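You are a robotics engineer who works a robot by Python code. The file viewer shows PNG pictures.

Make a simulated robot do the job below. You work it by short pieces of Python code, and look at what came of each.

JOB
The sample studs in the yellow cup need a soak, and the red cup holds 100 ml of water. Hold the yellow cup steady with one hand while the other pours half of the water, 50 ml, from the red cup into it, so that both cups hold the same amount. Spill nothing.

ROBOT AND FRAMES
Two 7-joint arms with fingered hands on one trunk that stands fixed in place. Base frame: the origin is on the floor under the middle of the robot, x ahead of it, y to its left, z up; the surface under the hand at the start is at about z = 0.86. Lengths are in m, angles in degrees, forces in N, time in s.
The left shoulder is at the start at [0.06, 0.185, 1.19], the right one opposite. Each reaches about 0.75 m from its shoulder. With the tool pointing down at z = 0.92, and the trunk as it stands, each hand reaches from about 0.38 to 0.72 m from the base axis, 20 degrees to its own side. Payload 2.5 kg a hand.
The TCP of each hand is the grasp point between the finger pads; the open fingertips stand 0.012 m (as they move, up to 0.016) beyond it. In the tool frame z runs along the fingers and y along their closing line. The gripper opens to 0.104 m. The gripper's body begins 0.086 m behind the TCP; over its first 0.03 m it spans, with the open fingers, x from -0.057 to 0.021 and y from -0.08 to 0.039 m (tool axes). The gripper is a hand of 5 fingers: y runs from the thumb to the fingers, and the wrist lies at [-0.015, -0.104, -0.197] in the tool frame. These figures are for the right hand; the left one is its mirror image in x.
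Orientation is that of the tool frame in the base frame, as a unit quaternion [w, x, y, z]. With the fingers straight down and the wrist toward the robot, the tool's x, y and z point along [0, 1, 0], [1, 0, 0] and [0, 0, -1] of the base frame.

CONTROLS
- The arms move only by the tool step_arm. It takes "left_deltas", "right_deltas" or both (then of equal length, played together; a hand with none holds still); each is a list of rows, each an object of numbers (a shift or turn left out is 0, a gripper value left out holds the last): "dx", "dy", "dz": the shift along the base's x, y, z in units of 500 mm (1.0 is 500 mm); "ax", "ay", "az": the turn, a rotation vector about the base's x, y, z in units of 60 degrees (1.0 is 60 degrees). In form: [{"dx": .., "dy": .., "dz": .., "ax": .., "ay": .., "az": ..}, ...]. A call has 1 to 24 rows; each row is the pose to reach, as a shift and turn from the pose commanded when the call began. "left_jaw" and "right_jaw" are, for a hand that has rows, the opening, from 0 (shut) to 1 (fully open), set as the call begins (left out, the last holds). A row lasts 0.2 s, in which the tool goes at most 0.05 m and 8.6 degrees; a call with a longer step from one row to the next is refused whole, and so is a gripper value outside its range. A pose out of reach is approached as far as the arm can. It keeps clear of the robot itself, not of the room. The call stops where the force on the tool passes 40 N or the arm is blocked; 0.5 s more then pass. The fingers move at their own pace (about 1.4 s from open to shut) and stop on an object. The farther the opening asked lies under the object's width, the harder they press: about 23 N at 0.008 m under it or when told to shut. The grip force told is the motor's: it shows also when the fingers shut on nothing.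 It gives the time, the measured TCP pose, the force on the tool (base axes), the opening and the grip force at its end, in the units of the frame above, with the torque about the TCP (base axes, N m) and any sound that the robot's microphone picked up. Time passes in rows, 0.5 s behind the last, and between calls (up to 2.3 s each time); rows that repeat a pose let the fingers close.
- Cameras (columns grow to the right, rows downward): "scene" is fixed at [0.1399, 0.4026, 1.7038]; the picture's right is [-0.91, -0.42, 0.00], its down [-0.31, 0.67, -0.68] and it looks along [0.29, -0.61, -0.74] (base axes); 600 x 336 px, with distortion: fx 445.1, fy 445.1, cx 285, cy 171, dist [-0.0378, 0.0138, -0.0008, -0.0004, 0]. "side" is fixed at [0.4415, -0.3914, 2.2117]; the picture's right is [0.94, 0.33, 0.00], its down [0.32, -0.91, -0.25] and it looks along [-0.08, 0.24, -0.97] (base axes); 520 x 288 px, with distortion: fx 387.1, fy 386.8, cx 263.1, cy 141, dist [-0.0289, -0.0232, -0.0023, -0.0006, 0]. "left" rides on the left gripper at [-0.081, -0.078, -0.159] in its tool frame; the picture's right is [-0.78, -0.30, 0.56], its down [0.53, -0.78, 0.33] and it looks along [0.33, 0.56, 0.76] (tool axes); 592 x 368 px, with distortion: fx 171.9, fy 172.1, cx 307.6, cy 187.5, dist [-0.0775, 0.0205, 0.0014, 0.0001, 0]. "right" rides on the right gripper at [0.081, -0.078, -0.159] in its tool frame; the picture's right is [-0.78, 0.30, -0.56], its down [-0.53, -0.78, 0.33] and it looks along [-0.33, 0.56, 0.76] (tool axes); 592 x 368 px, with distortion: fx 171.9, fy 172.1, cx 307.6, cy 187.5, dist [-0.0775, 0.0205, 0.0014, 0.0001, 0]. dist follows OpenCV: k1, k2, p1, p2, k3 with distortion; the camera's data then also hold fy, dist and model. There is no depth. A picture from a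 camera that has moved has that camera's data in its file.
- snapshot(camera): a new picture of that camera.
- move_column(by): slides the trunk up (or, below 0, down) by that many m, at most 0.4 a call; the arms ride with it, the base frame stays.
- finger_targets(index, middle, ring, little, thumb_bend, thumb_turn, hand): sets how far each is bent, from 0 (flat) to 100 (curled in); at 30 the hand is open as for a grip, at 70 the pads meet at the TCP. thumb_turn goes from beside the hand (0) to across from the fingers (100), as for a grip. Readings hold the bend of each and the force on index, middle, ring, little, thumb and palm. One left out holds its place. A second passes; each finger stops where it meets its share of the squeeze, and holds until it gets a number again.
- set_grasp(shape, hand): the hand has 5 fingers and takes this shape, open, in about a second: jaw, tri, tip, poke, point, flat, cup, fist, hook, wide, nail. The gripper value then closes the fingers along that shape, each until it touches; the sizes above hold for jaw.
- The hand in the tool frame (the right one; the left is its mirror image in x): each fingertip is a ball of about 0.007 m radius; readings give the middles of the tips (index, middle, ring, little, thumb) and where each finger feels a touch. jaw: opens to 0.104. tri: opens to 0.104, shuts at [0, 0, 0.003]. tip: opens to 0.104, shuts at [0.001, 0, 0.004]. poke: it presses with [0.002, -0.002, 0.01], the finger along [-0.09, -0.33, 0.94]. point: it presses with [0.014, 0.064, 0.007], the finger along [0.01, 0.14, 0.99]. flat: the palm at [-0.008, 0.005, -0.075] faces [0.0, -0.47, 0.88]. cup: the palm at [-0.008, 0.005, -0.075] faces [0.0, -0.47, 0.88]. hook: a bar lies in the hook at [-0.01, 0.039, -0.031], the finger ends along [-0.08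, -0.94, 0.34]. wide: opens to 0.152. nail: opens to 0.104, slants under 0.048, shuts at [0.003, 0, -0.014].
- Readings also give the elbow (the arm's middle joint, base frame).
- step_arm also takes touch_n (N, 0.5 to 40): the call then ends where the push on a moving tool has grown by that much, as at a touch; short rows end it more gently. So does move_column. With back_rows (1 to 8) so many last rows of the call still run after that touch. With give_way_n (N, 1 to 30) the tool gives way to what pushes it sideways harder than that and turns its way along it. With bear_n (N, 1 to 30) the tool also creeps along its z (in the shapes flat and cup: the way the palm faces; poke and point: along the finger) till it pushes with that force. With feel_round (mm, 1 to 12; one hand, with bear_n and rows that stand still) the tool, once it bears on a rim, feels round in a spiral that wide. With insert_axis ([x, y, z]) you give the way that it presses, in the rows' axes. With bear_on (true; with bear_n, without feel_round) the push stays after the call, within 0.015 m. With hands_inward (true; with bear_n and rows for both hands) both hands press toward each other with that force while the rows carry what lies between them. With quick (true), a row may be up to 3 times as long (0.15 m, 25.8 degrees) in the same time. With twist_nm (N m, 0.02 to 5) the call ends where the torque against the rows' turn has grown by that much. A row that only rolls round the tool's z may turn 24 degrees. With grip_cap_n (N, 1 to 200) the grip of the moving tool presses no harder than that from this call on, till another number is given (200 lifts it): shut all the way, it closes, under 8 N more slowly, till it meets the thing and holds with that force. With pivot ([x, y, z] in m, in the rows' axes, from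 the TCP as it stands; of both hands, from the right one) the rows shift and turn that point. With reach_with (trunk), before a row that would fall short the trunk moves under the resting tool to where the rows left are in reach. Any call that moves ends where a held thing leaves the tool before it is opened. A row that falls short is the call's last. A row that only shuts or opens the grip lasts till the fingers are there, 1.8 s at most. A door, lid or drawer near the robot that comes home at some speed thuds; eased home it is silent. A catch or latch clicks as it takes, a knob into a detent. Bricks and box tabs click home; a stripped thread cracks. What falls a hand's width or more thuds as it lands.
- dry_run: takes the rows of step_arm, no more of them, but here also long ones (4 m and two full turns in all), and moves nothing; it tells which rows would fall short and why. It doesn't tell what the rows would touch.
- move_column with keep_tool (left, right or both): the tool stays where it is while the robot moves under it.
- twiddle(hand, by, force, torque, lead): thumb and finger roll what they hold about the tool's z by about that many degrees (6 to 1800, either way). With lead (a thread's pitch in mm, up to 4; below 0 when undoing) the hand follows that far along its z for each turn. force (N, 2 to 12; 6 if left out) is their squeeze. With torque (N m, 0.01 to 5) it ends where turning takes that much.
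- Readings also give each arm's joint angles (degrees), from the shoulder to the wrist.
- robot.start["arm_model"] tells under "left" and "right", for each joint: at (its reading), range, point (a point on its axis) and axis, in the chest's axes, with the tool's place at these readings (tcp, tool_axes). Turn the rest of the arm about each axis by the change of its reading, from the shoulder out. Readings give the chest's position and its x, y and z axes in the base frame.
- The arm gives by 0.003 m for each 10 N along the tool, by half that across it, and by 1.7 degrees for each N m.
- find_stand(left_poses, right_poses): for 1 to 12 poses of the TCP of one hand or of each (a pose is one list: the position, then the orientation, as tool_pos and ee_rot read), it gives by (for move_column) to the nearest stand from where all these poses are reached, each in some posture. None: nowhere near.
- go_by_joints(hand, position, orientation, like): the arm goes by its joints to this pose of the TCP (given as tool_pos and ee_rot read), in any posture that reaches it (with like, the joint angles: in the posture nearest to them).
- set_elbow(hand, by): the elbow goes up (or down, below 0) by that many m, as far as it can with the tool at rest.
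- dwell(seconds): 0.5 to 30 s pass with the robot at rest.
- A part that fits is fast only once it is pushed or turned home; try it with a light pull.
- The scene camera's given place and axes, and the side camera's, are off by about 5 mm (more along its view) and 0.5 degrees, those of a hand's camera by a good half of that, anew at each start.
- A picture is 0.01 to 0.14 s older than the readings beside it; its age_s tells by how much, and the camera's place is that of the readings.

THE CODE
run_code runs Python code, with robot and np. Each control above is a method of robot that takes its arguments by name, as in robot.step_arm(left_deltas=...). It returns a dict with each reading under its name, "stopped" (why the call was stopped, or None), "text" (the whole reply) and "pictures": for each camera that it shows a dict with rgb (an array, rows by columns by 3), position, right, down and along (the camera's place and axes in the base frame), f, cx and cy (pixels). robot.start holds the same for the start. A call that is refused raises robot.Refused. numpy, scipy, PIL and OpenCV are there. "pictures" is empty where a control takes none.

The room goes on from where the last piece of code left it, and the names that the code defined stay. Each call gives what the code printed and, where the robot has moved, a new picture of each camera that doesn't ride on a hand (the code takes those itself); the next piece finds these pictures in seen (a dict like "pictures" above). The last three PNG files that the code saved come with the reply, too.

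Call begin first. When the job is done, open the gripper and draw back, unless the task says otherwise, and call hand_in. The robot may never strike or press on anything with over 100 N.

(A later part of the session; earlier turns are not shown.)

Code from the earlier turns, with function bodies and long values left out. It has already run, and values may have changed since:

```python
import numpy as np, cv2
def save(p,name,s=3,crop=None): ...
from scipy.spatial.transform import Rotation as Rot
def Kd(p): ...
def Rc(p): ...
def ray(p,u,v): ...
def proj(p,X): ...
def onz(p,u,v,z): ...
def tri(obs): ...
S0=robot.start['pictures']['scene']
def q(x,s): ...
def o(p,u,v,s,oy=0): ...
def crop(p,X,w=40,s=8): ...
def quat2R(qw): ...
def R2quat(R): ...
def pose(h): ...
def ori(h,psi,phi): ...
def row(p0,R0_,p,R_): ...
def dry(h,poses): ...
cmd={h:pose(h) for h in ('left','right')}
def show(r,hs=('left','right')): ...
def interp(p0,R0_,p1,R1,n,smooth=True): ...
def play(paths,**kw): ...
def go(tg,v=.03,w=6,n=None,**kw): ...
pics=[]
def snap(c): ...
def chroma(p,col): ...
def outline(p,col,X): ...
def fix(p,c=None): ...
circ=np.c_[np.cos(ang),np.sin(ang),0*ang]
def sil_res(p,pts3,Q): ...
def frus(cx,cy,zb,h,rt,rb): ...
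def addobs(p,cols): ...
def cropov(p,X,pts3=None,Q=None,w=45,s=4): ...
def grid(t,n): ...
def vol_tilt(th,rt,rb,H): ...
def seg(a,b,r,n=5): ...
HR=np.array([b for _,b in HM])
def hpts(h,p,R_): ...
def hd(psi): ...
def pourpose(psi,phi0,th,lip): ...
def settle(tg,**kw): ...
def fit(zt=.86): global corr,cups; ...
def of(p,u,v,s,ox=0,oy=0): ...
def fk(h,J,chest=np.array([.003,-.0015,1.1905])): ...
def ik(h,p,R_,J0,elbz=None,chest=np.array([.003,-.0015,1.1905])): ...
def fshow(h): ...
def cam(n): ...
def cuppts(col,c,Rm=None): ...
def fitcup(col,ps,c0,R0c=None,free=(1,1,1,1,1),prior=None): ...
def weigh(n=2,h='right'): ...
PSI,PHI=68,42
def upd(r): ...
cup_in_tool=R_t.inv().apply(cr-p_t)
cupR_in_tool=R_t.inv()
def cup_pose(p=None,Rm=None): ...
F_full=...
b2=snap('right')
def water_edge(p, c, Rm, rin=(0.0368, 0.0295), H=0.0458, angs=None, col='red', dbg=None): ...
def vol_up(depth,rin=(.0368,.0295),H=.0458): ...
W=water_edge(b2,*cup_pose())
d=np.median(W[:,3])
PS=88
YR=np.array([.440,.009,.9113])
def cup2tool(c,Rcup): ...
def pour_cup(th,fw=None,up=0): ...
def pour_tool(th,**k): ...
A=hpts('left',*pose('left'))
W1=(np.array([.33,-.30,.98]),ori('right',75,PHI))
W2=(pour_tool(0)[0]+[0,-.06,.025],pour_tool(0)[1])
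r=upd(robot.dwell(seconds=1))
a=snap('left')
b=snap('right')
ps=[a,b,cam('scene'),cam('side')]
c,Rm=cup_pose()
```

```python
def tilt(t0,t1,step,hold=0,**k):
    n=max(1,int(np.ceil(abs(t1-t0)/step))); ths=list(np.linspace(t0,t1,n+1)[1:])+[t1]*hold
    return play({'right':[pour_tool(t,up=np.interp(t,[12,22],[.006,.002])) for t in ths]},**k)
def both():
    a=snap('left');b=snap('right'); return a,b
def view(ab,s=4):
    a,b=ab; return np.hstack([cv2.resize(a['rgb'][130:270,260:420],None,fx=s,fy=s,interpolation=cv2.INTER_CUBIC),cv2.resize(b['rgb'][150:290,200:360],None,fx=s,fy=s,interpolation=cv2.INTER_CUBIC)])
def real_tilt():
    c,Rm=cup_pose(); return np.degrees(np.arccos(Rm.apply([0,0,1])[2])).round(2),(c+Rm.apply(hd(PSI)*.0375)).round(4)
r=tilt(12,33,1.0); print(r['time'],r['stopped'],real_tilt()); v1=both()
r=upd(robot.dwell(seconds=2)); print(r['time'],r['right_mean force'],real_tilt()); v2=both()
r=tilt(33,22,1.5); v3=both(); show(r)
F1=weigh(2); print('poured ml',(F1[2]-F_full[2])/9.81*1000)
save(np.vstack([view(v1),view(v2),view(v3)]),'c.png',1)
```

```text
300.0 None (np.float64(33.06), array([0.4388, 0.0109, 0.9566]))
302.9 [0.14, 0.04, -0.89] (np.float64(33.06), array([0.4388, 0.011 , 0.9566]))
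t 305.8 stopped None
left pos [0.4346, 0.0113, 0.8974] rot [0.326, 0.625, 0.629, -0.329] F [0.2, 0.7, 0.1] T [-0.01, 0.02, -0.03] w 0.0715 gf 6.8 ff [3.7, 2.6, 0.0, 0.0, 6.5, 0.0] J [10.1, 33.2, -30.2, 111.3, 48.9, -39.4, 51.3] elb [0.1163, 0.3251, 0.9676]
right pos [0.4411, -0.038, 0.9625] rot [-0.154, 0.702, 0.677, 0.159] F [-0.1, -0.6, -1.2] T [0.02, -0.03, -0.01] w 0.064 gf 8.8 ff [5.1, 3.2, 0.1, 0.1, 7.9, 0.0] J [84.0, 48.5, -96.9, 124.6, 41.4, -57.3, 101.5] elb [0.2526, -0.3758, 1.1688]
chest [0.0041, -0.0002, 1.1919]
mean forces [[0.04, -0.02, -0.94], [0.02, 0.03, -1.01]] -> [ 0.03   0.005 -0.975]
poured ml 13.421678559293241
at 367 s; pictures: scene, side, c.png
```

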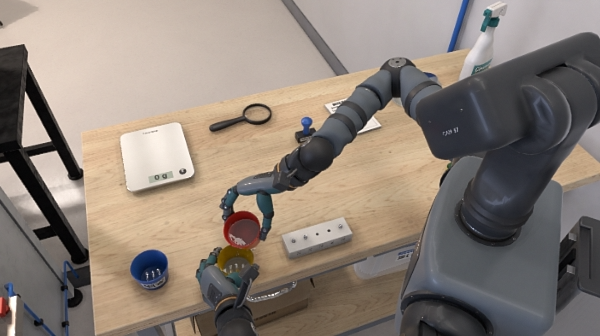

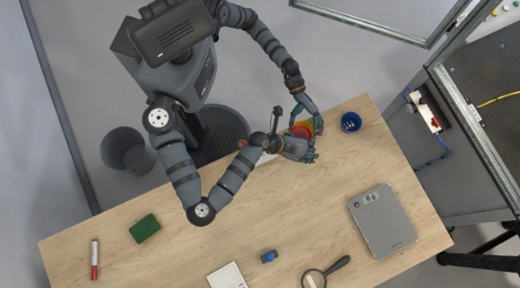

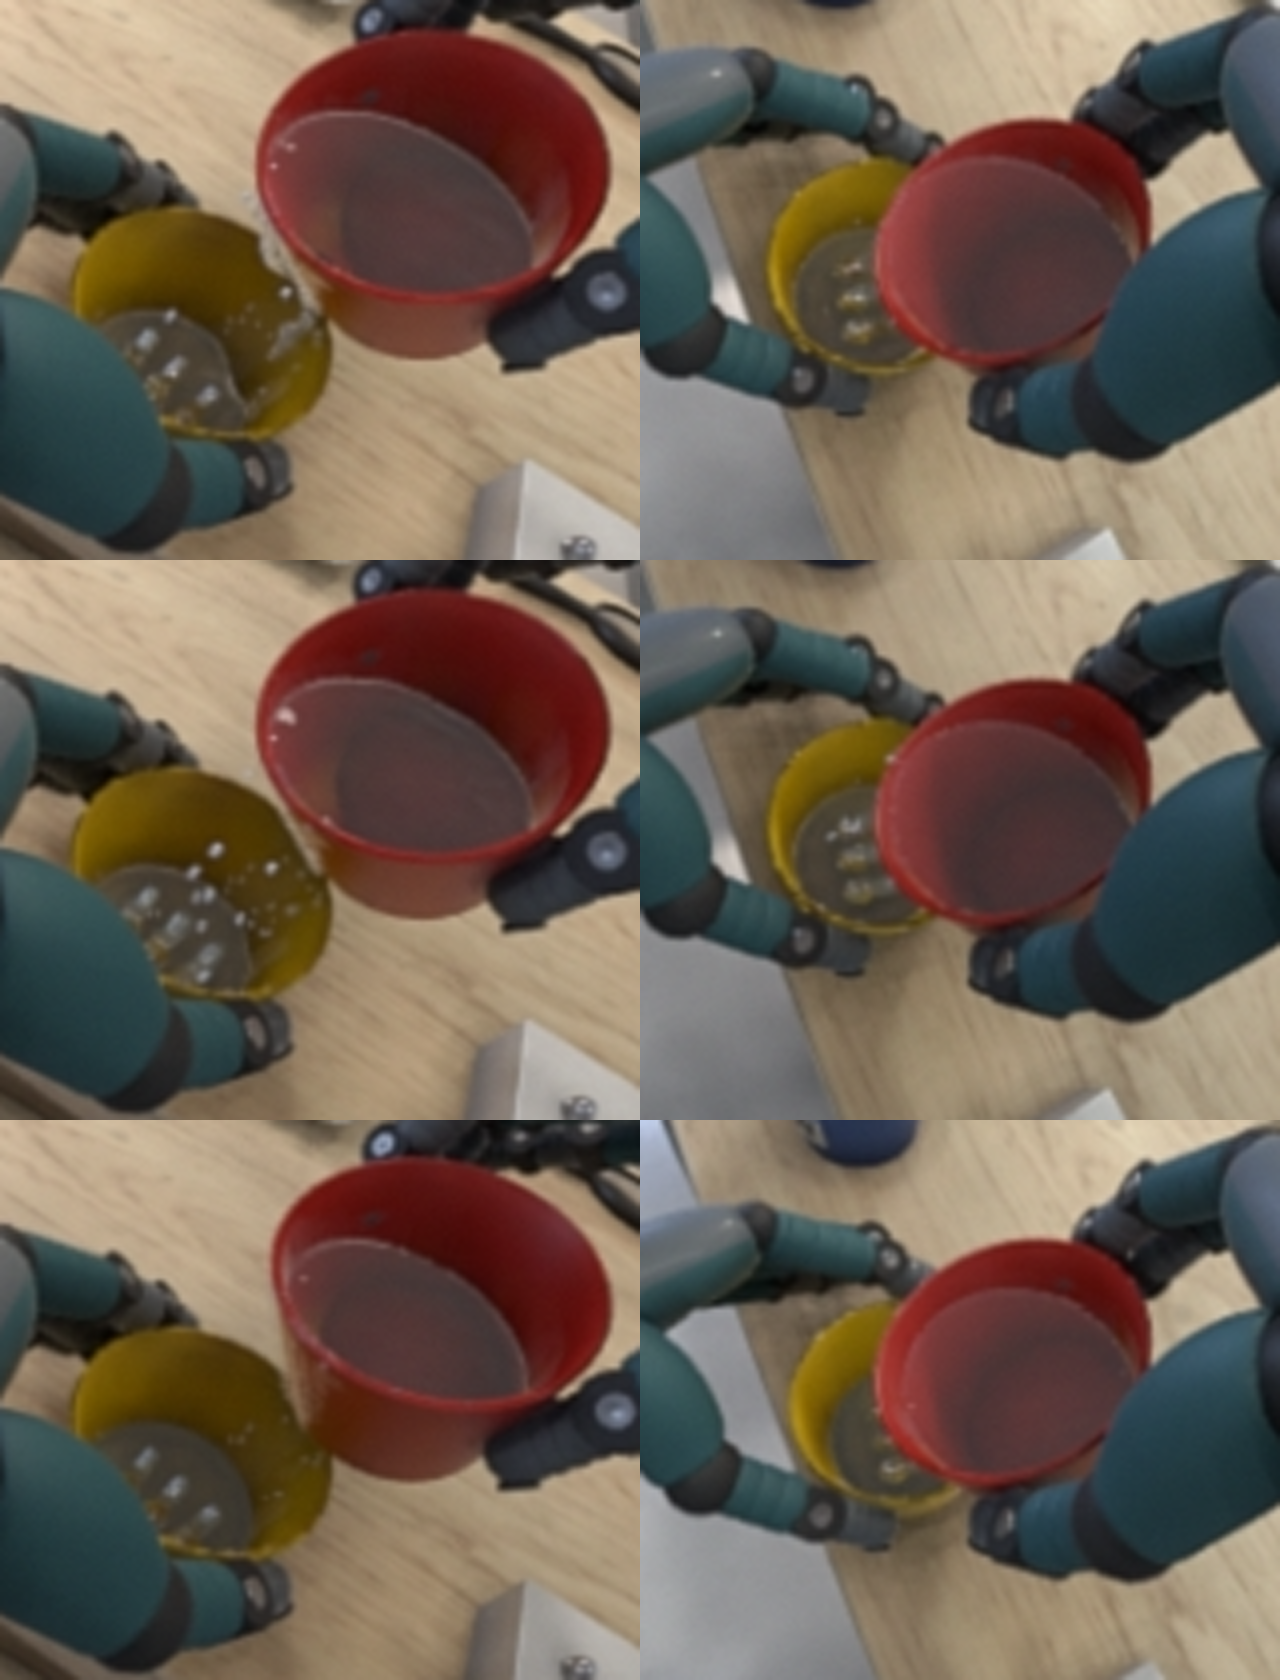

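```python
v4=both()
big=lambda p,x0,y0,w,h,s: cv2.resize(p['rgb'][y0:y0+h,x0:x0+w],None,fx=s,fy=s,interpolation=cv2.INTER_CUBIC)
save(np.hstack([big(v1[0],290,160,90,100,9),big(v4[0],290,160,90,100,9)]),'c.png',1)
def level_vol(p,c,Rm,rin=(.0368,.0295),H=.0458):
    W=water_edge(p,c,Rm); zw=np.median(W[:,2])
    # volume below the plane z=zw
    ax=Rm.apply([0,0,1]); th=np.arccos(ax[2]); d=(np.arange(400)+.5)/400*H; r=rin[0]+(rin[1]-rin[0])*d/H
    zc=c[2]-d*ax[2]; x=np.clip((zc-zw)/max(np.sin(th),1e-4)/r,-1,1)
    return (r*r*(np.arccos(x)-x*np.sqrt(1-x*x))).sum()*H/400*1e6,zw,W[:,2].std(),len(W)
c,Rm=cup_pose()
for p in v4: print(p['cam'],np.round(level_vol(p,c,Rm),4))
def cup_at(p):
    st=p['state']; return cup_pose(np.array(st['right_tool_pos']),quat2R(st['right_ee_rot']))
for p in (a,b,*v1,*v2): print(p['cam'],np.round(level_vol(p,*cup_at(p)),4))
sc=robot.snapshot(camera='scene')['pictures']['scene']
save(np.hstack([big(sc,200,200,100,100,8),big(S0,200,200,100,100,8)]),'d.png',1)
```

```text
left [6.85731e+01 9.53500e-01 3.00000e-04 3.00000e+01]
right [6.05127e+01 9.51300e-01 3.20000e-03 3.00000e+01]
left [9.30844e+01 9.60700e-01 1.00000e-03 2.70000e+01]
right [8.77188e+01 9.59300e-01 2.50000e-03 3.00000e+01]
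left [7.5237e+01 9.5800e-01 4.8000e-03 2.9000e+01]
right [6.37306e+01 9.55200e-01 1.26000e-02 3.00000e+01]
left [6.78504e+01 9.56200e-01 4.60000e-03 3.00000e+01]
right [6.53274e+01 9.55600e-01 1.15000e-02 3.00000e+01]
at 367 s; pictures: c.png, d.png
```

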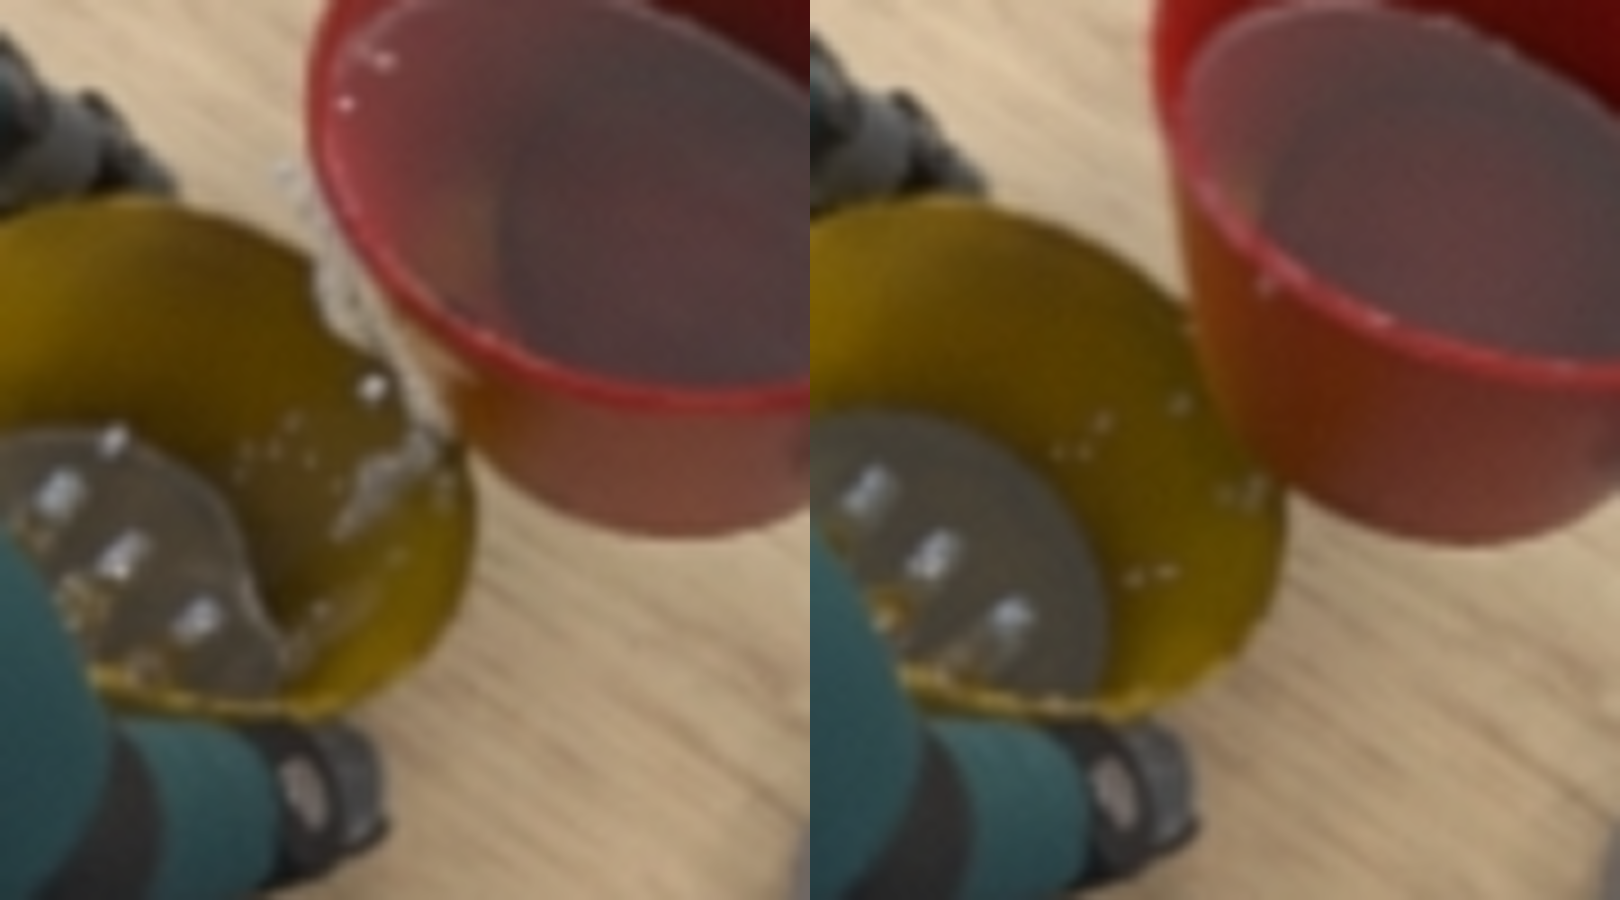

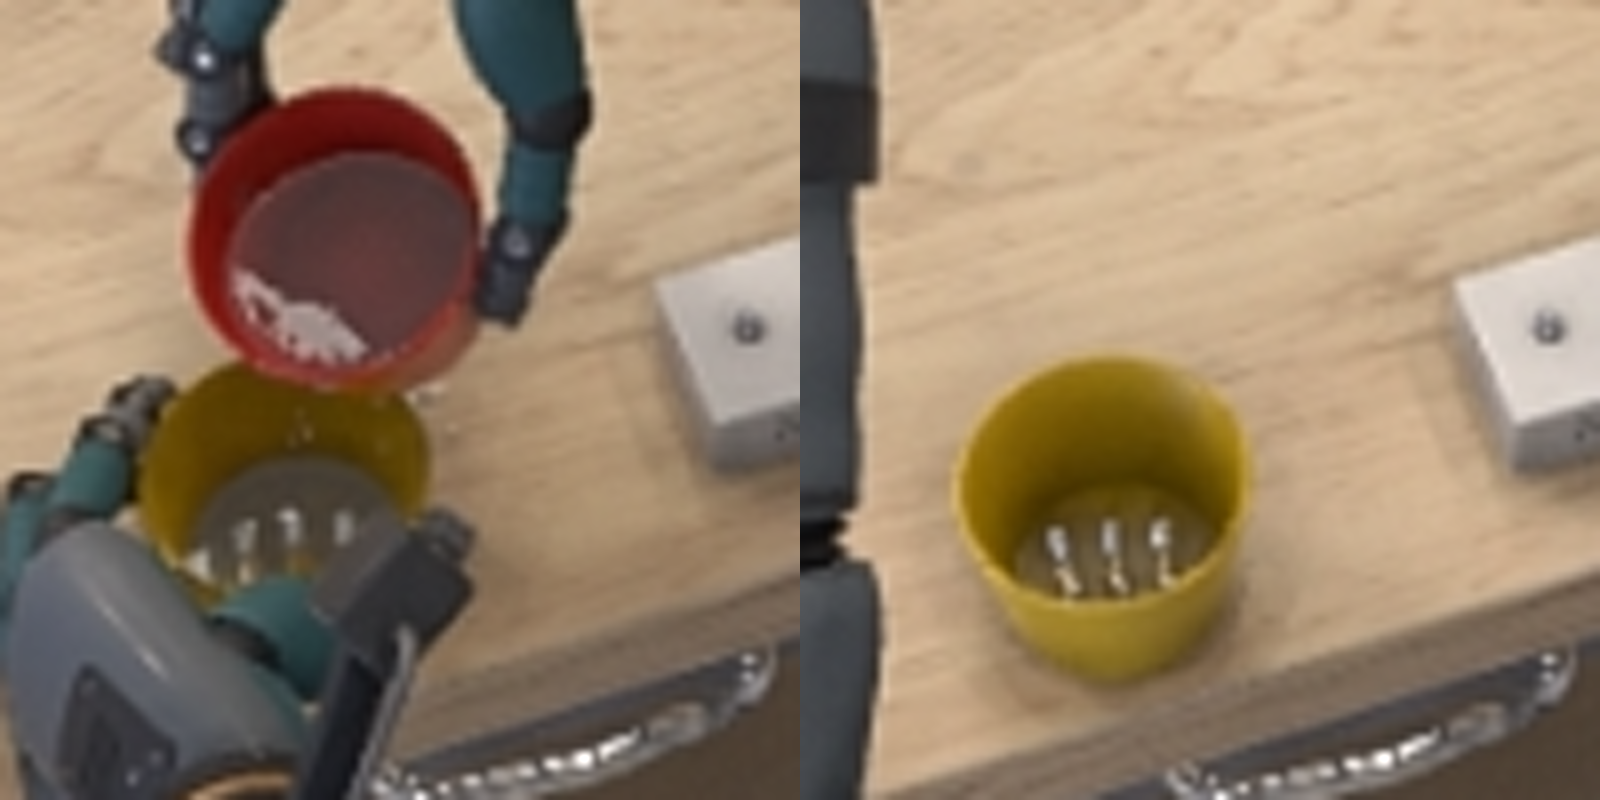

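```python
print('spots',onz(fix(cam('scene')),200+q(425,8),200+q(395,8),.86),onz(fix(cam('scene')),200+q(450,8),200+q(425,8),.86))
r=tilt(22,2,1.5); r=upd(robot.dwell(seconds=2))
W3=(pour_tool(0)[0]+[0.0,-.075,.025],pour_tool(0)[1])
r=go({'right':W3},n=14); show(r,['right'])
F1b=weigh(3); print('poured ml',(F1b[2]-F_full[2])/9.81*1000)
v5=both(); sc=robot.snapshot(camera='scene')['pictures']['scene']; sd=robot.snapshot(camera='side')['pictures']['side']
c,Rm=cup_pose()
for p in v5: print(p['cam'],np.round(level_vol(p,c,Rm),4))
save(np.hstack([big(sc,200,200,100,100,8),big(sd,270,100,66,66,12)[:,:,:].repeat(1,0)[np.minimum(np.arange(800),791)]]),'d.png',1)
save(np.hstack([big(v5[0],270,150,130,130,6),big(v5[1],200,180,130,130,6)]),'c.png',1)
```

```text
spots [ 0.4360309  -0.05511003  0.86      ] [ 0.42523525 -0.04949027  0.86      ]
t 375.8 stopped None
right pos [0.4413, -0.1138, 0.9736] rot [-0.279, 0.659, 0.636, 0.289] F [0.3, 0.5, -1.4] T [-0.03, -0.01, 0.03] w 0.0637 gf 7.9 ff [5.2, 3.2, 0.1, 0.0, 7.9, 0.1] J [82.1, 72.9, -103.5, 120.6, 54.6, -17.3, 86.4] elb [0.1568, -0.4391, 1.1748]
chest [0.0029, -0.0011, 1.1928]
mean forces [[0.01, 0.02, -0.94], [0.01, 0.04, -0.96], [0.0, -0.03, -0.96]] -> [ 0.007  0.01  -0.953]
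poured ml 15.63030920829087
left [8.67954e+01 9.72300e-01 5.20000e-03 1.90000e+01]
right [7.29526e+01 9.68400e-01 1.20000e-03 3.00000e+01]
at 466 s; pictures: scene, side, d.png, c.png
```

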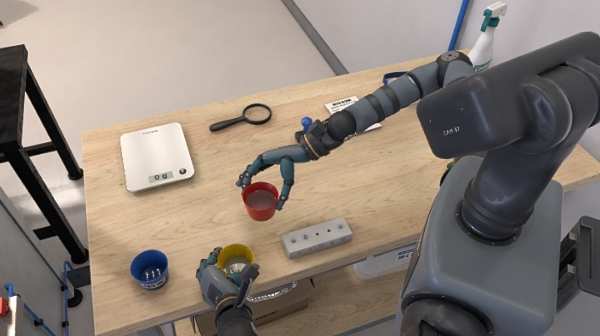

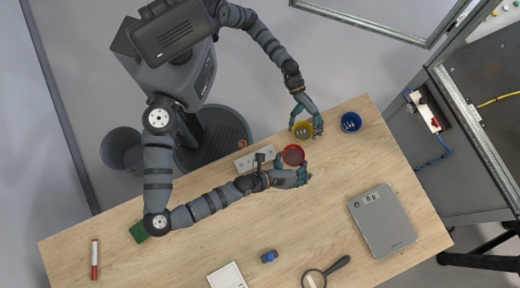

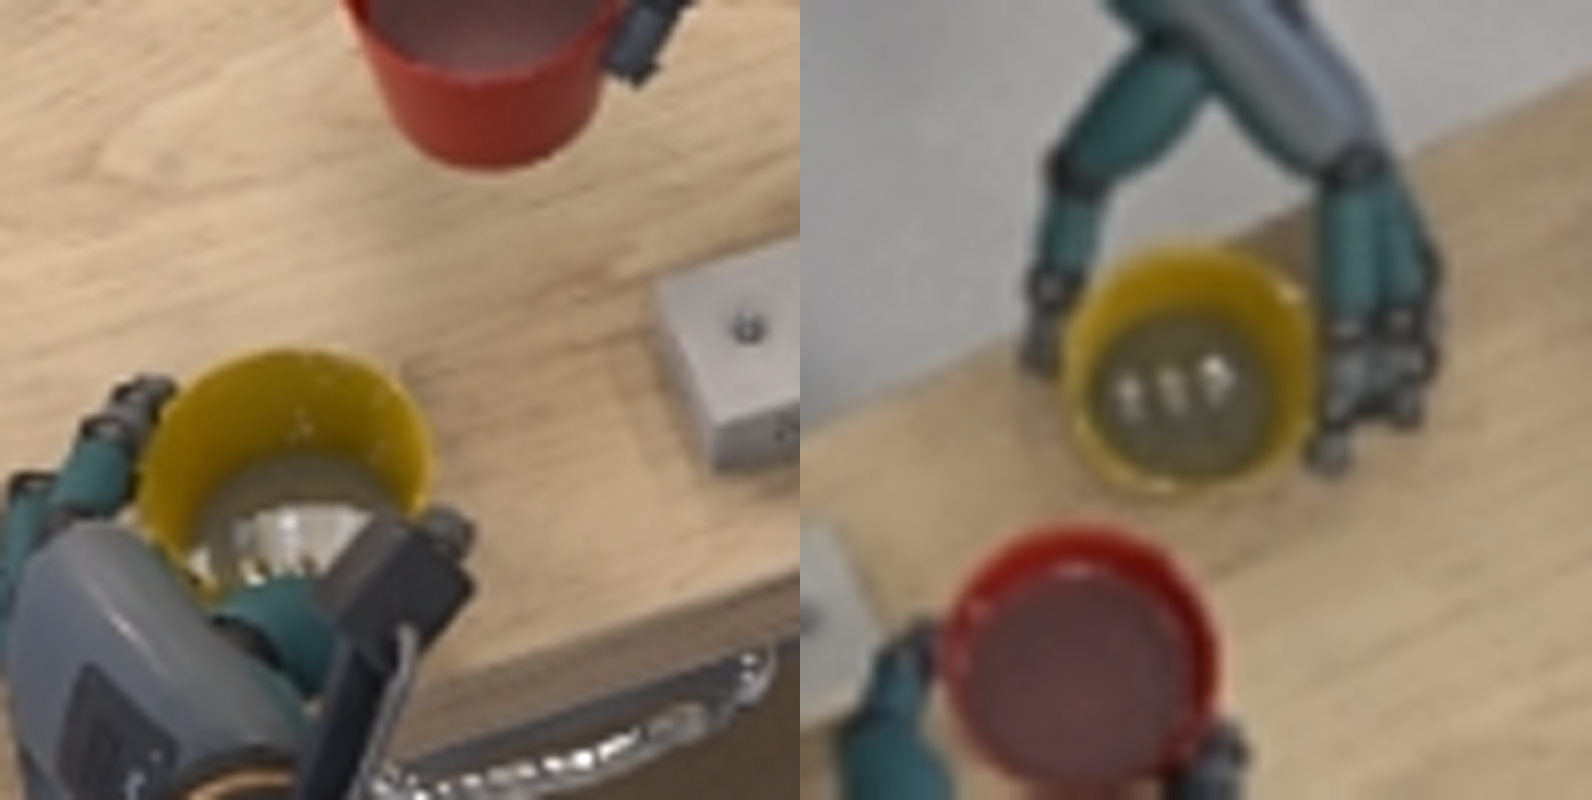

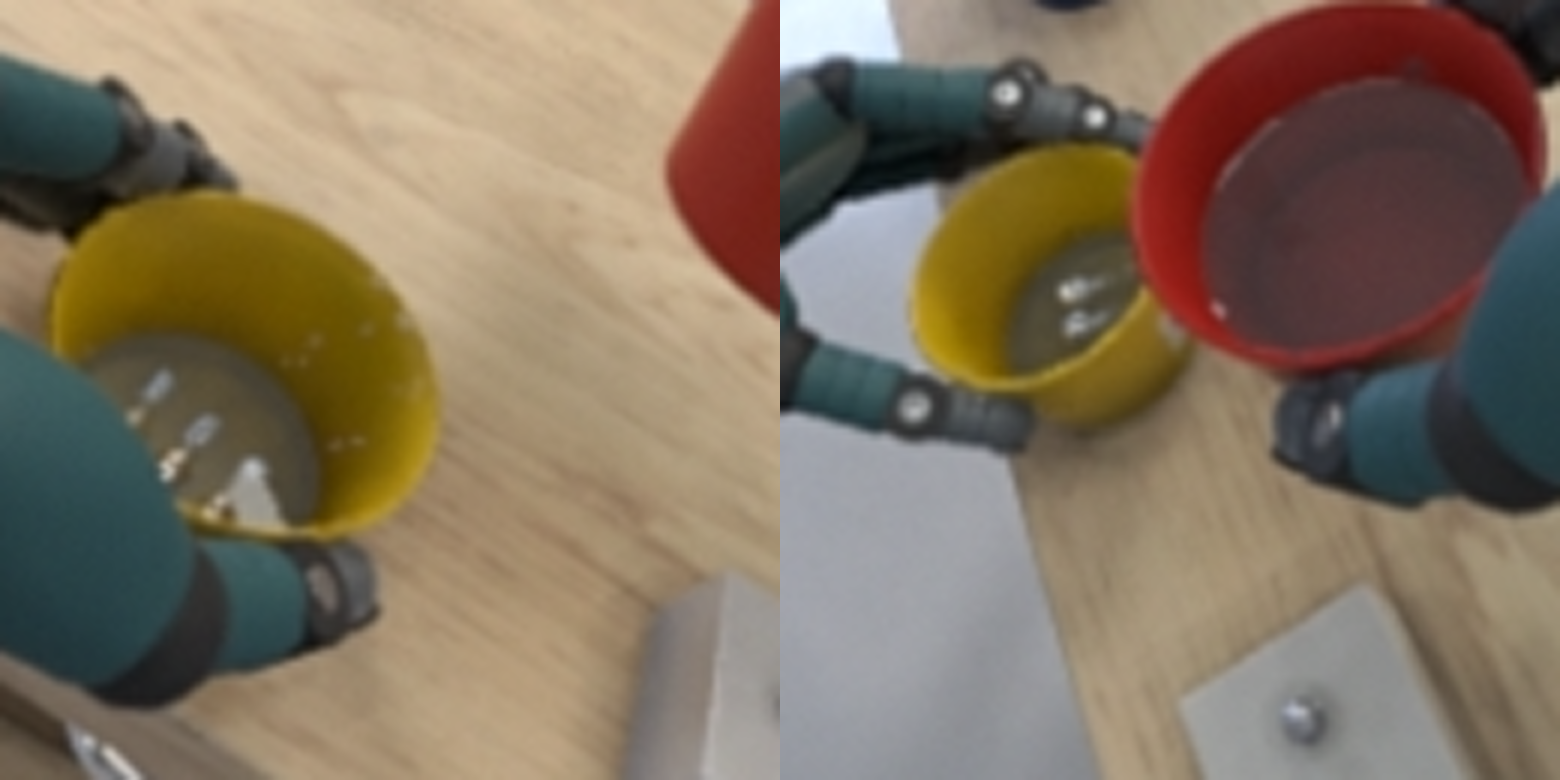

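```python
c,Rm=cup_pose(); sc['cam']='scene'; sd['cam']='side'
c2,Rm2,_=fitcup('red',[*v5,sc,sd],c,Rm); print('expected',c.round(4),Rm.apply([0,0,1]).round(3))
for p in (b2,v5[1]):
    W=water_edge(p,*cup_at(p)); print([(int(w[4]),round(w[3]*1000,1)) for w in W[::2]])
def rings(p,c,Rm,rin,H,ds): 
    return np.vstack([Rm.apply(circ*(rin[0]+(rin[1]-rin[0])*d/H)+[0,0,-d])+c for d in ds])
t=[]
for p in (b2,v5[1]):
    cc,RR=cup_at(p); t.append(cropov(p,cc-[0,0,.015],rings(p,cc,RR,(.0368,.0295),.0458,[0,.015,.0222,.0458])[::2],None,45,8))
y0=pics[4]; 
t.append(cropov(y0,np.array([.4338,.0085,.89]),rings(y0,np.array([.4338,.0085,.9113]),Rot.identity(),(.0355,.0285),.0493,[0,.0393,.0493])[::2],None,45,8))
t.append(cropov(v5[0],YR-[0,0,.02],rings(y0,YR,Rot.identity(),(.0355,.0285),.0493,[0,.0293,.0393,.0493])[::2],None,45,8))
save(grid(t,2),'c.png',1)
for p,cc in ((pics[2],[.4338,.0085,.9113]),(pics[4],[.4338,.0085,.9113]),(v5[0],YR),(v4[0],YR),(v5[1],YR),(sc,YR)):
    W=water_edge(p,np.array(cc),Rot.identity(),(.0355,.0285),.056,col='yellow')
    if len(W): print(p['cam'],len(W),np.percentile(W[:,3],[25,50,75]).round(4))
```

```text
red rim centre [ 0.438  -0.1062  0.9902] axis [-0.006  0.023  1.   ] tilt 1.4 n [26, 25, 38, 29] med 0.56
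expected [ 0.4385 -0.1068  0.9906] [-0.001  0.011  1.   ]
[(0, np.float64(14.5)), (12, np.float64(15.0)), (24, np.float64(15.0)), (36, np.float64(14.5)), (48, np.float64(15.0)), (60, np.float64(14.8)), (72, np.float64(15.0)), (84, np.float64(15.5)), (96, np.float64(17.5)), (108, np.float64(17.8)), (300, np.float64(16.3)), (312, np.float64(15.3)), (324, np.float64(15.5)), (336, np.float64(14.5)), (348, np.float64(14.3))]
[(0, np.float64(21.3)), (12, np.float64(21.3)), (24, np.float64(22.3)), (36, np.float64(20.8)), (48, np.float64(20.8)), (60, np.float64(20.0)), (72, np.float64(21.5)), (84, np.float64(22.5)), (96, np.float64(23.5)), (108, np.float64(23.3)), (300, np.float64(24.0)), (312, np.float64(23.0)), (324, np.float64(23.5)), (336, np.float64(22.3)), (348, np.float64(21.3))]
left 26 [0.0492 0.0495 0.0504]
left 15 [0.0478 0.0489 0.0495]
left 30 [0.0398 0.0407 0.0423]
left 30 [0.0402 0.0411 0.0423]
right 27 [0.042  0.0426 0.0429]
scene 25 [0.0395 0.0401 0.0411]
at 466 s; pictures: c.png
```

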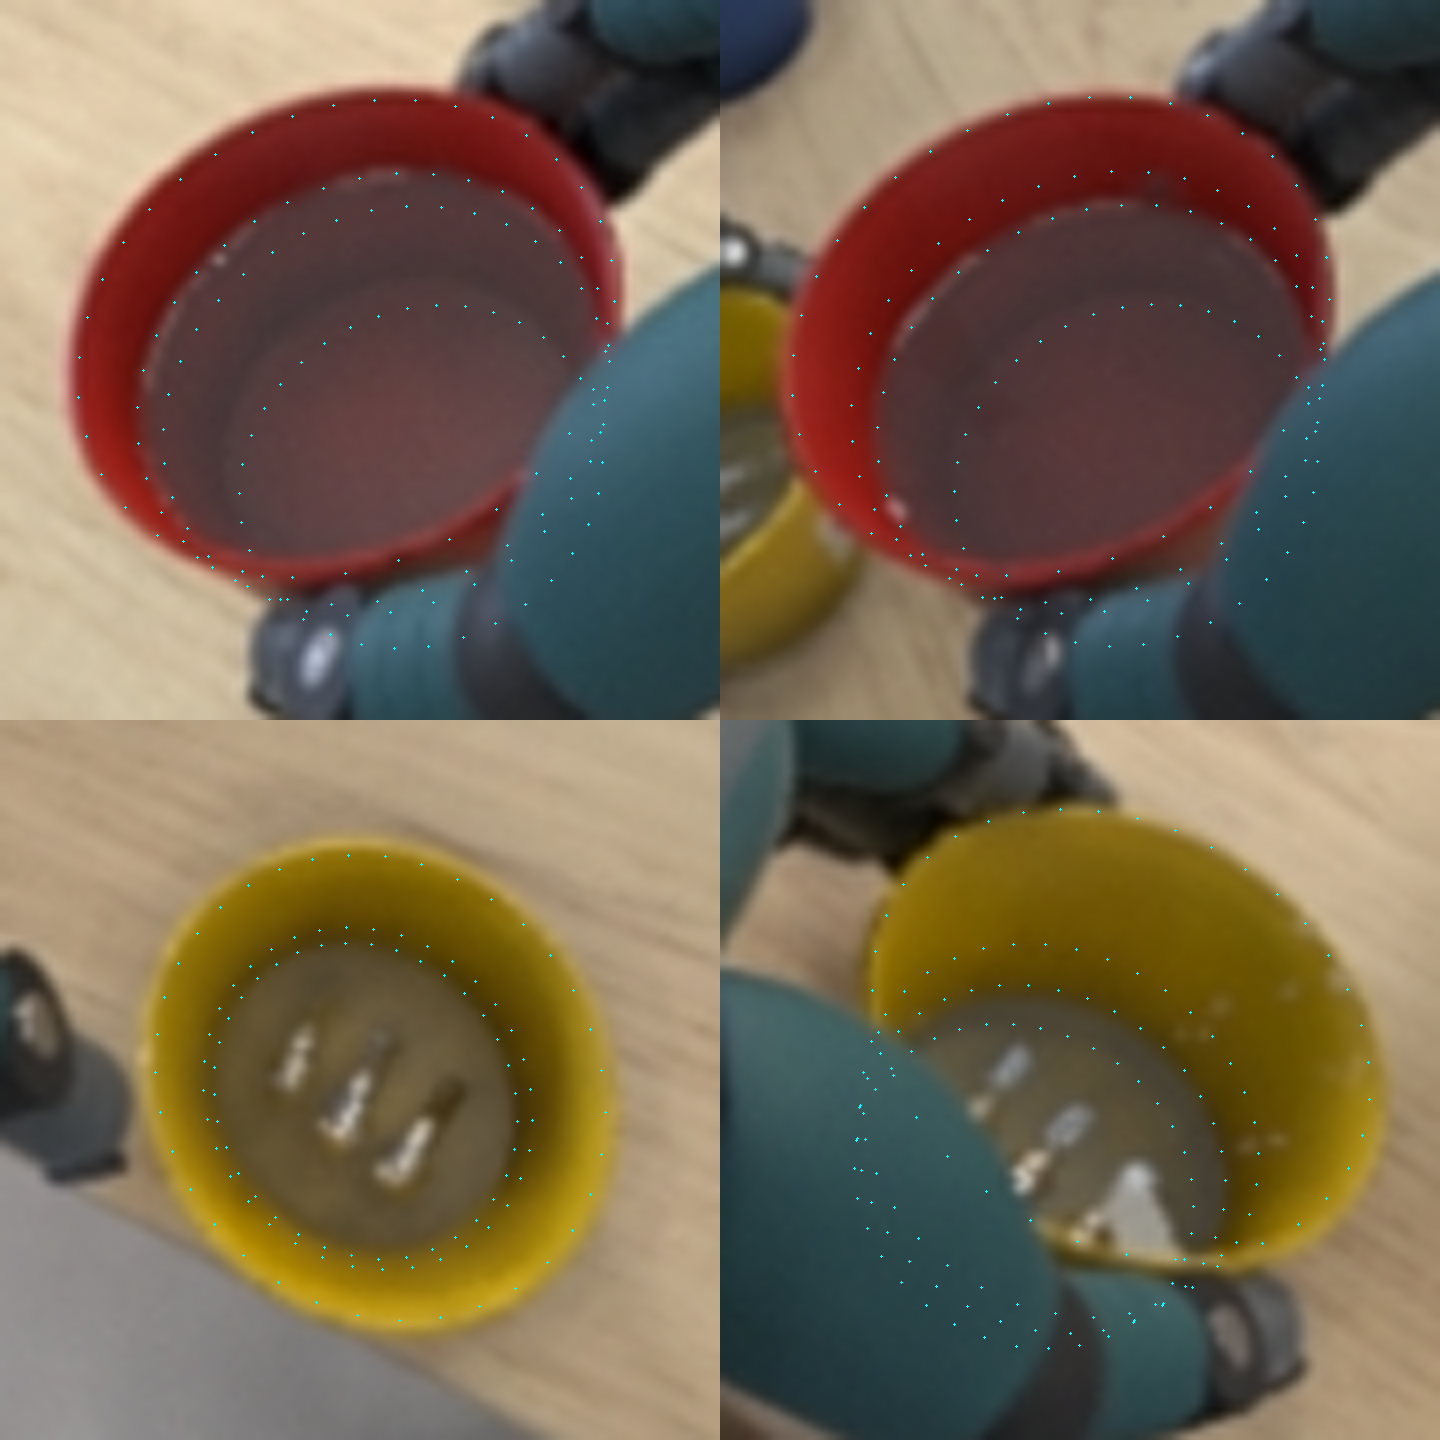

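```python
import time
t0=time.time(); F1c=weigh(8); print(time.time()-t0)
print('poured ml',((F1c[2]*8+F1b[2]*3)/11-F_full[2])/9.81*1000)
v0=(a,b)
cmd['right']=pose('right')
r=go({'right':pour_tool(12,up=.006)},n=18); r=upd(robot.dwell(seconds=4)); show(r)
v6=both()
for p in (*v0,*v6): print(p['cam'],np.round(level_vol(p,*cup_at(p)),4))
save(np.vstack([view(v0,5),view(v6,5)]),'c.png',1)
```

```text
mean forces [[-0.03, 0.02, -0.98], [-0.04, 0.0, -0.95], [0.0, 0.0, -0.93], [-0.03, 0.03, -0.86], [0.0, 0.0, -0.96], [-0.01, -0.02, -0.98], [0.06, 0.0, -0.92], [-0.03, 0.02, -0.95]] -> [-0.01   0.006 -0.941]
591.9657521247864
poured ml 16.526117443548635
t 714.3 stopped None
left pos [0.4346, 0.0112, 0.8973] rot [0.326, 0.625, 0.629, -0.329] F [-0.2, 0.6, 0.7] T [0.0, 0.01, -0.01] w 0.0715 gf 6.8 ff [3.8, 2.6, 0.0, 0.0, 6.5, 0.0] J [10.4, 33.2, -30.0, 111.9, 48.7, -40.1, 51.9] elb [0.1185, 0.3254, 0.9653]
right pos [0.4403, -0.0384, 0.9615] rot [-0.22, 0.684, 0.658, 0.225] F [0.1, 0.4, -0.2] T [-0.02, -0.01, -0.02] w 0.0637 gf 7.8 ff [5.1, 3.0, 0.0, 0.1, 7.8, 0.0] J [81.3, 55.1, -98.4, 124.7, 37.0, -43.1, 106.4] elb [0.2267, -0.3957, 1.1612]
chest [0.0032, -0.0012, 1.1885]
left [9.30844e+01 9.60700e-01 1.00000e-03 2.70000e+01]
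right [8.77188e+01 9.59300e-01 2.50000e-03 3.00000e+01]
left [7.28871e+01 9.55000e-01 7.00000e-04 3.00000e+01]
right [6.95678e+01 9.54100e-01 1.80000e-03 3.00000e+01]
at 714 s; pictures: scene, side, c.png
```

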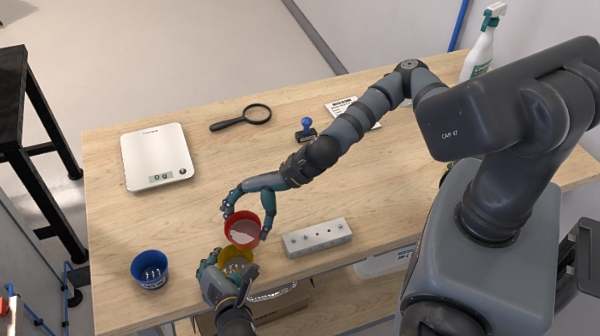

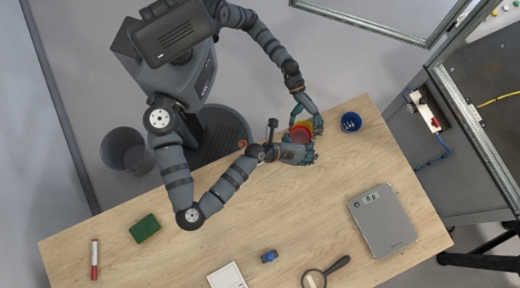

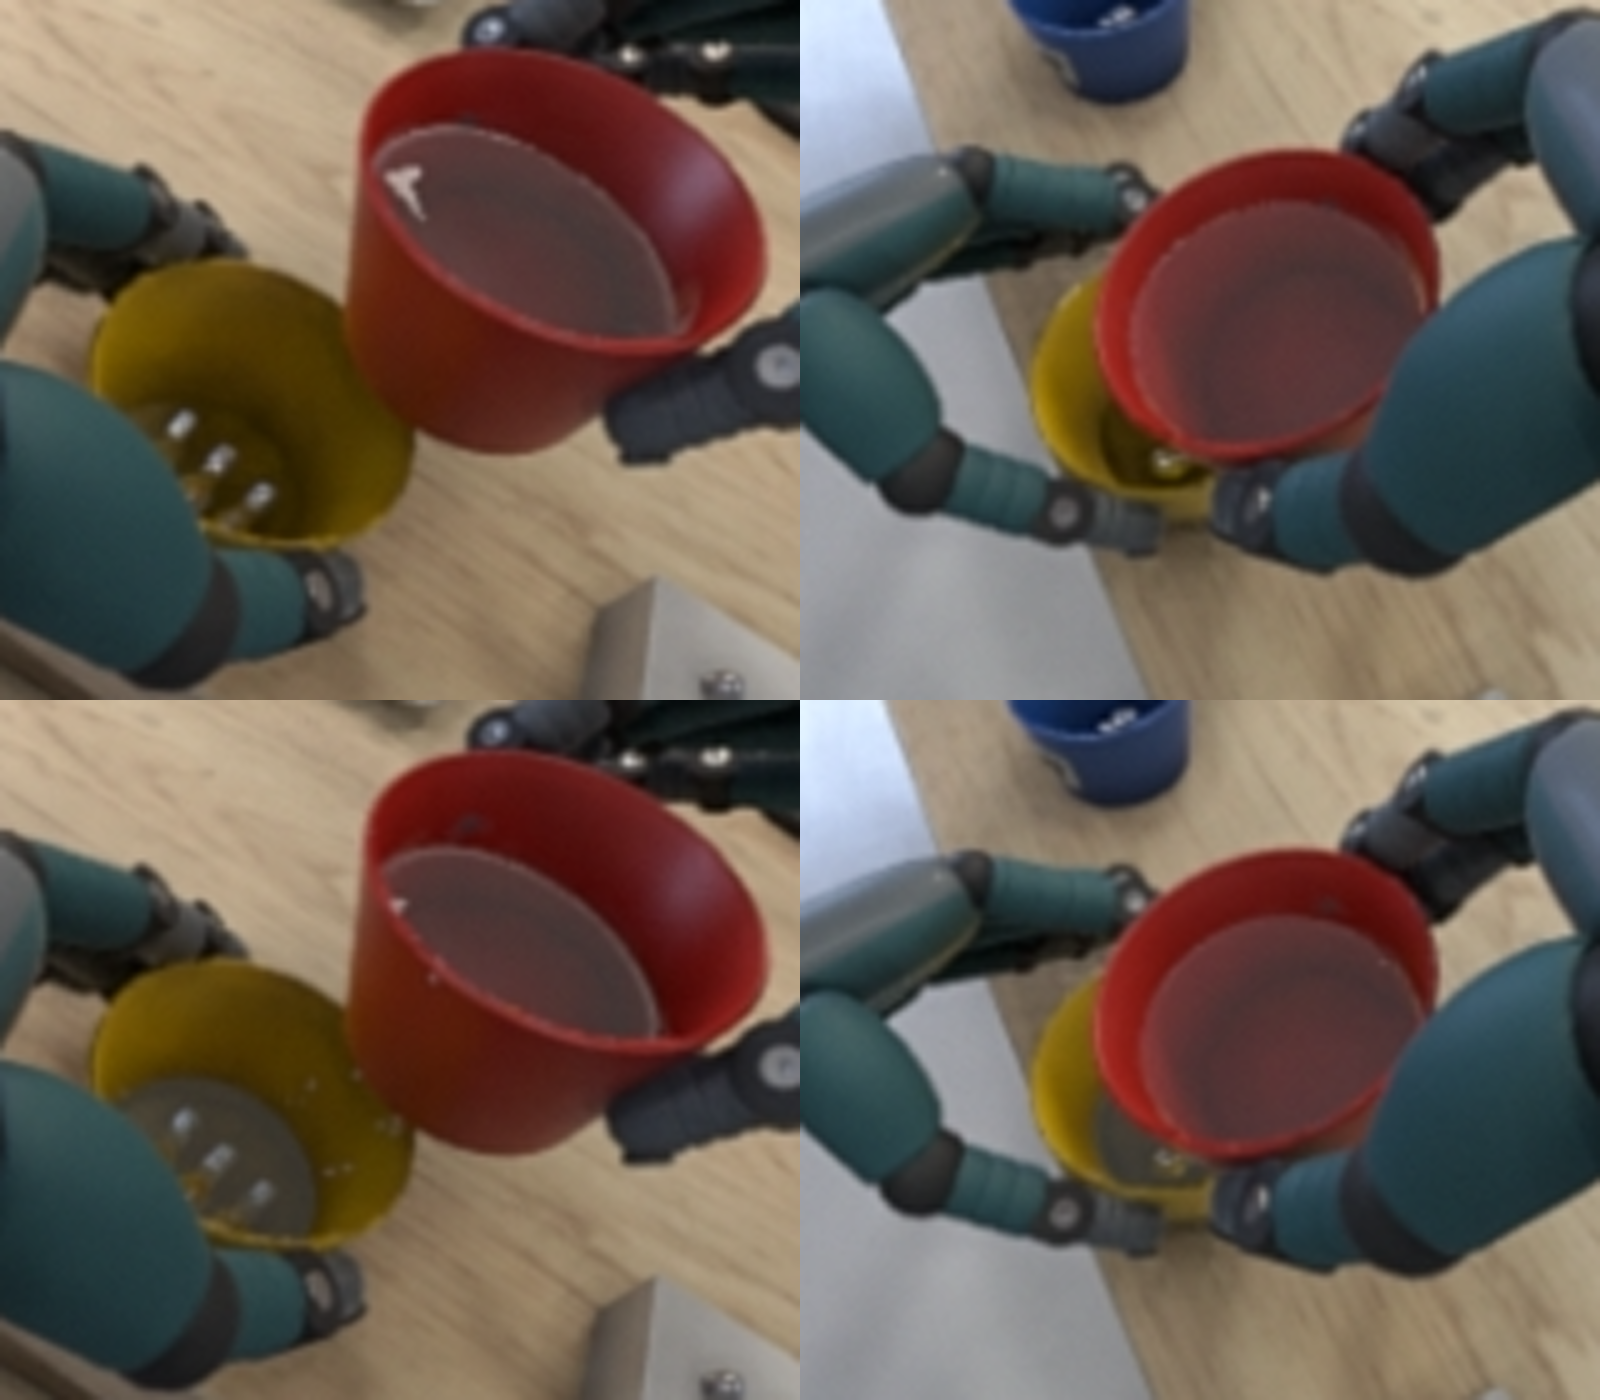

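```python
def pour_cup(th,fw=None,up=0):
    Rcup=Rot.from_rotvec(np.cross([0,0,1],hd(PS))*np.radians(th))*Rot.from_euler('z',PS-PSI,degrees=True)
    fw=np.interp(th,[0,12,25,45],[-.004,-.002,.011,.016]) if fw is None else fw
    lip=YR+[.001,0,0]+hd(PS)*fw+[0,0,.0485*np.cos(np.radians(th+8.7))+.002+up]
    return lip-Rcup.apply(hd(PSI)*.0375),Rcup
def tilt(t0,t1,step,hold=0,**k):
    n=max(1,int(np.ceil(abs(t1-t0)/step))); ths=list(np.linspace(t0,t1,n+1)[1:])+[t1]*hold
    return play({'right':[pour_tool(t,up=np.interp(t,[12,28],[.009,.0])) for t in ths]},**k)
A=hpts('left',*pose('left'))
for th in (25,35,41,45,48):
    Bp=hpts('right',*pour_tool(th)); Dm=np.linalg.norm(A[:,None]-Bp[None],axis=2)-HR[:,None]-HR[None]
    C=cuppts('red',*pour_cup(th)); Dc=np.linalg.norm(A[:,None]-C[None],axis=2)-HR[:,None]
    Cy=cuppts('yellow',YR)[:72]; Dy=np.linalg.norm(Cy[:,None]-C[None],axis=2); Dh=np.linalg.norm(Cy[:,None]-Bp[None],axis=2)-HR[None]
    print(th,'hands',Dm.min().round(3),np.unravel_index(Dm.argmin(),Dm.shape),'cup-lefthand',Dc.min().round(3),'cup-rim',Dy.min().round(4),'hand-rim',Dh.min().round(3))
print(dry('right',[pour_tool(t) for t in (25,35,42,47)]))
cmd['right']=pose('right')
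r=tilt(12,26,1.0); print(real_tilt()); show(r)
v7=both(); sd=robot.snapshot(camera='side')['pictures']['side'];sc=robot.snapshot(camera='scene')['pictures']['scene']
save(np.vstack([view(v7,5),np.hstack([big(sc,170,150,160,140,5),big(sd,250,80,100,88,8)[:700]])]),'c.png',1)
```

```text
25 hands 0.041 (np.int64(35), np.int64(36)) cup-lefthand 0.02 cup-rim 0.0069 hand-rim 0.036
35 hands 0.039 (np.int64(33), np.int64(36)) cup-lefthand 0.022 cup-rim 0.0071 hand-rim 0.038
41 hands 0.035 (np.int64(15), np.int64(15)) cup-lefthand 0.02 cup-rim 0.0071 hand-rim 0.039
45 hands 0.024 (np.int64(15), np.int64(15)) cup-lefthand 0.019 cup-rim 0.007 hand-rim 0.039
48 hands 0.016 (np.int64(15), np.int64(15)) cup-lefthand 0.018 cup-rim 0.0069 hand-rim 0.039
every row is in reach
right fingertips at the last pose, as now bent (base frame): [[0.481, -0.012, 0.957], [0.476, -0.03, 0.954], [0.514, -0.05, 0.965], [0.509, -0.069, 0.987], [0.401, -0.015, 0.957]]
(np.float64(26.25), array([0.4403, 0.0184, 0.9532]))
t 717.4 stopped None
left pos [0.4346, 0.0115, 0.8973] rot [0.326, 0.625, 0.629, -0.329] F [-0.1, 0.5, 0.1] T [0.04, 0.01, 0.0] w 0.0715 gf 6.1 ff [3.8, 2.6, 0.0, 0.0, 6.4, 0.0] J [10.0, 33.0, -29.9, 111.5, 48.9, -39.8, 51.2] elb [0.1188, 0.3258, 0.9664]
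right pos [0.4408, -0.0283, 0.9573] rot [-0.13, 0.707, 0.682, 0.137] F [0.5, -0.4, -0.7] T [-0.04, -0.01, -0.01] w 0.0637 gf 7.3 ff [5.1, 3.1, 0.0, 0.0, 7.8, 0.1] J [88.8, 43.1, -101.7, 123.2, 41.8, -60.7, 104.7] elb [0.2687, -0.353, 1.1842]
chest [0.005, 0.0003, 1.1911]
at 718 s; pictures: scene, side, c.png
```

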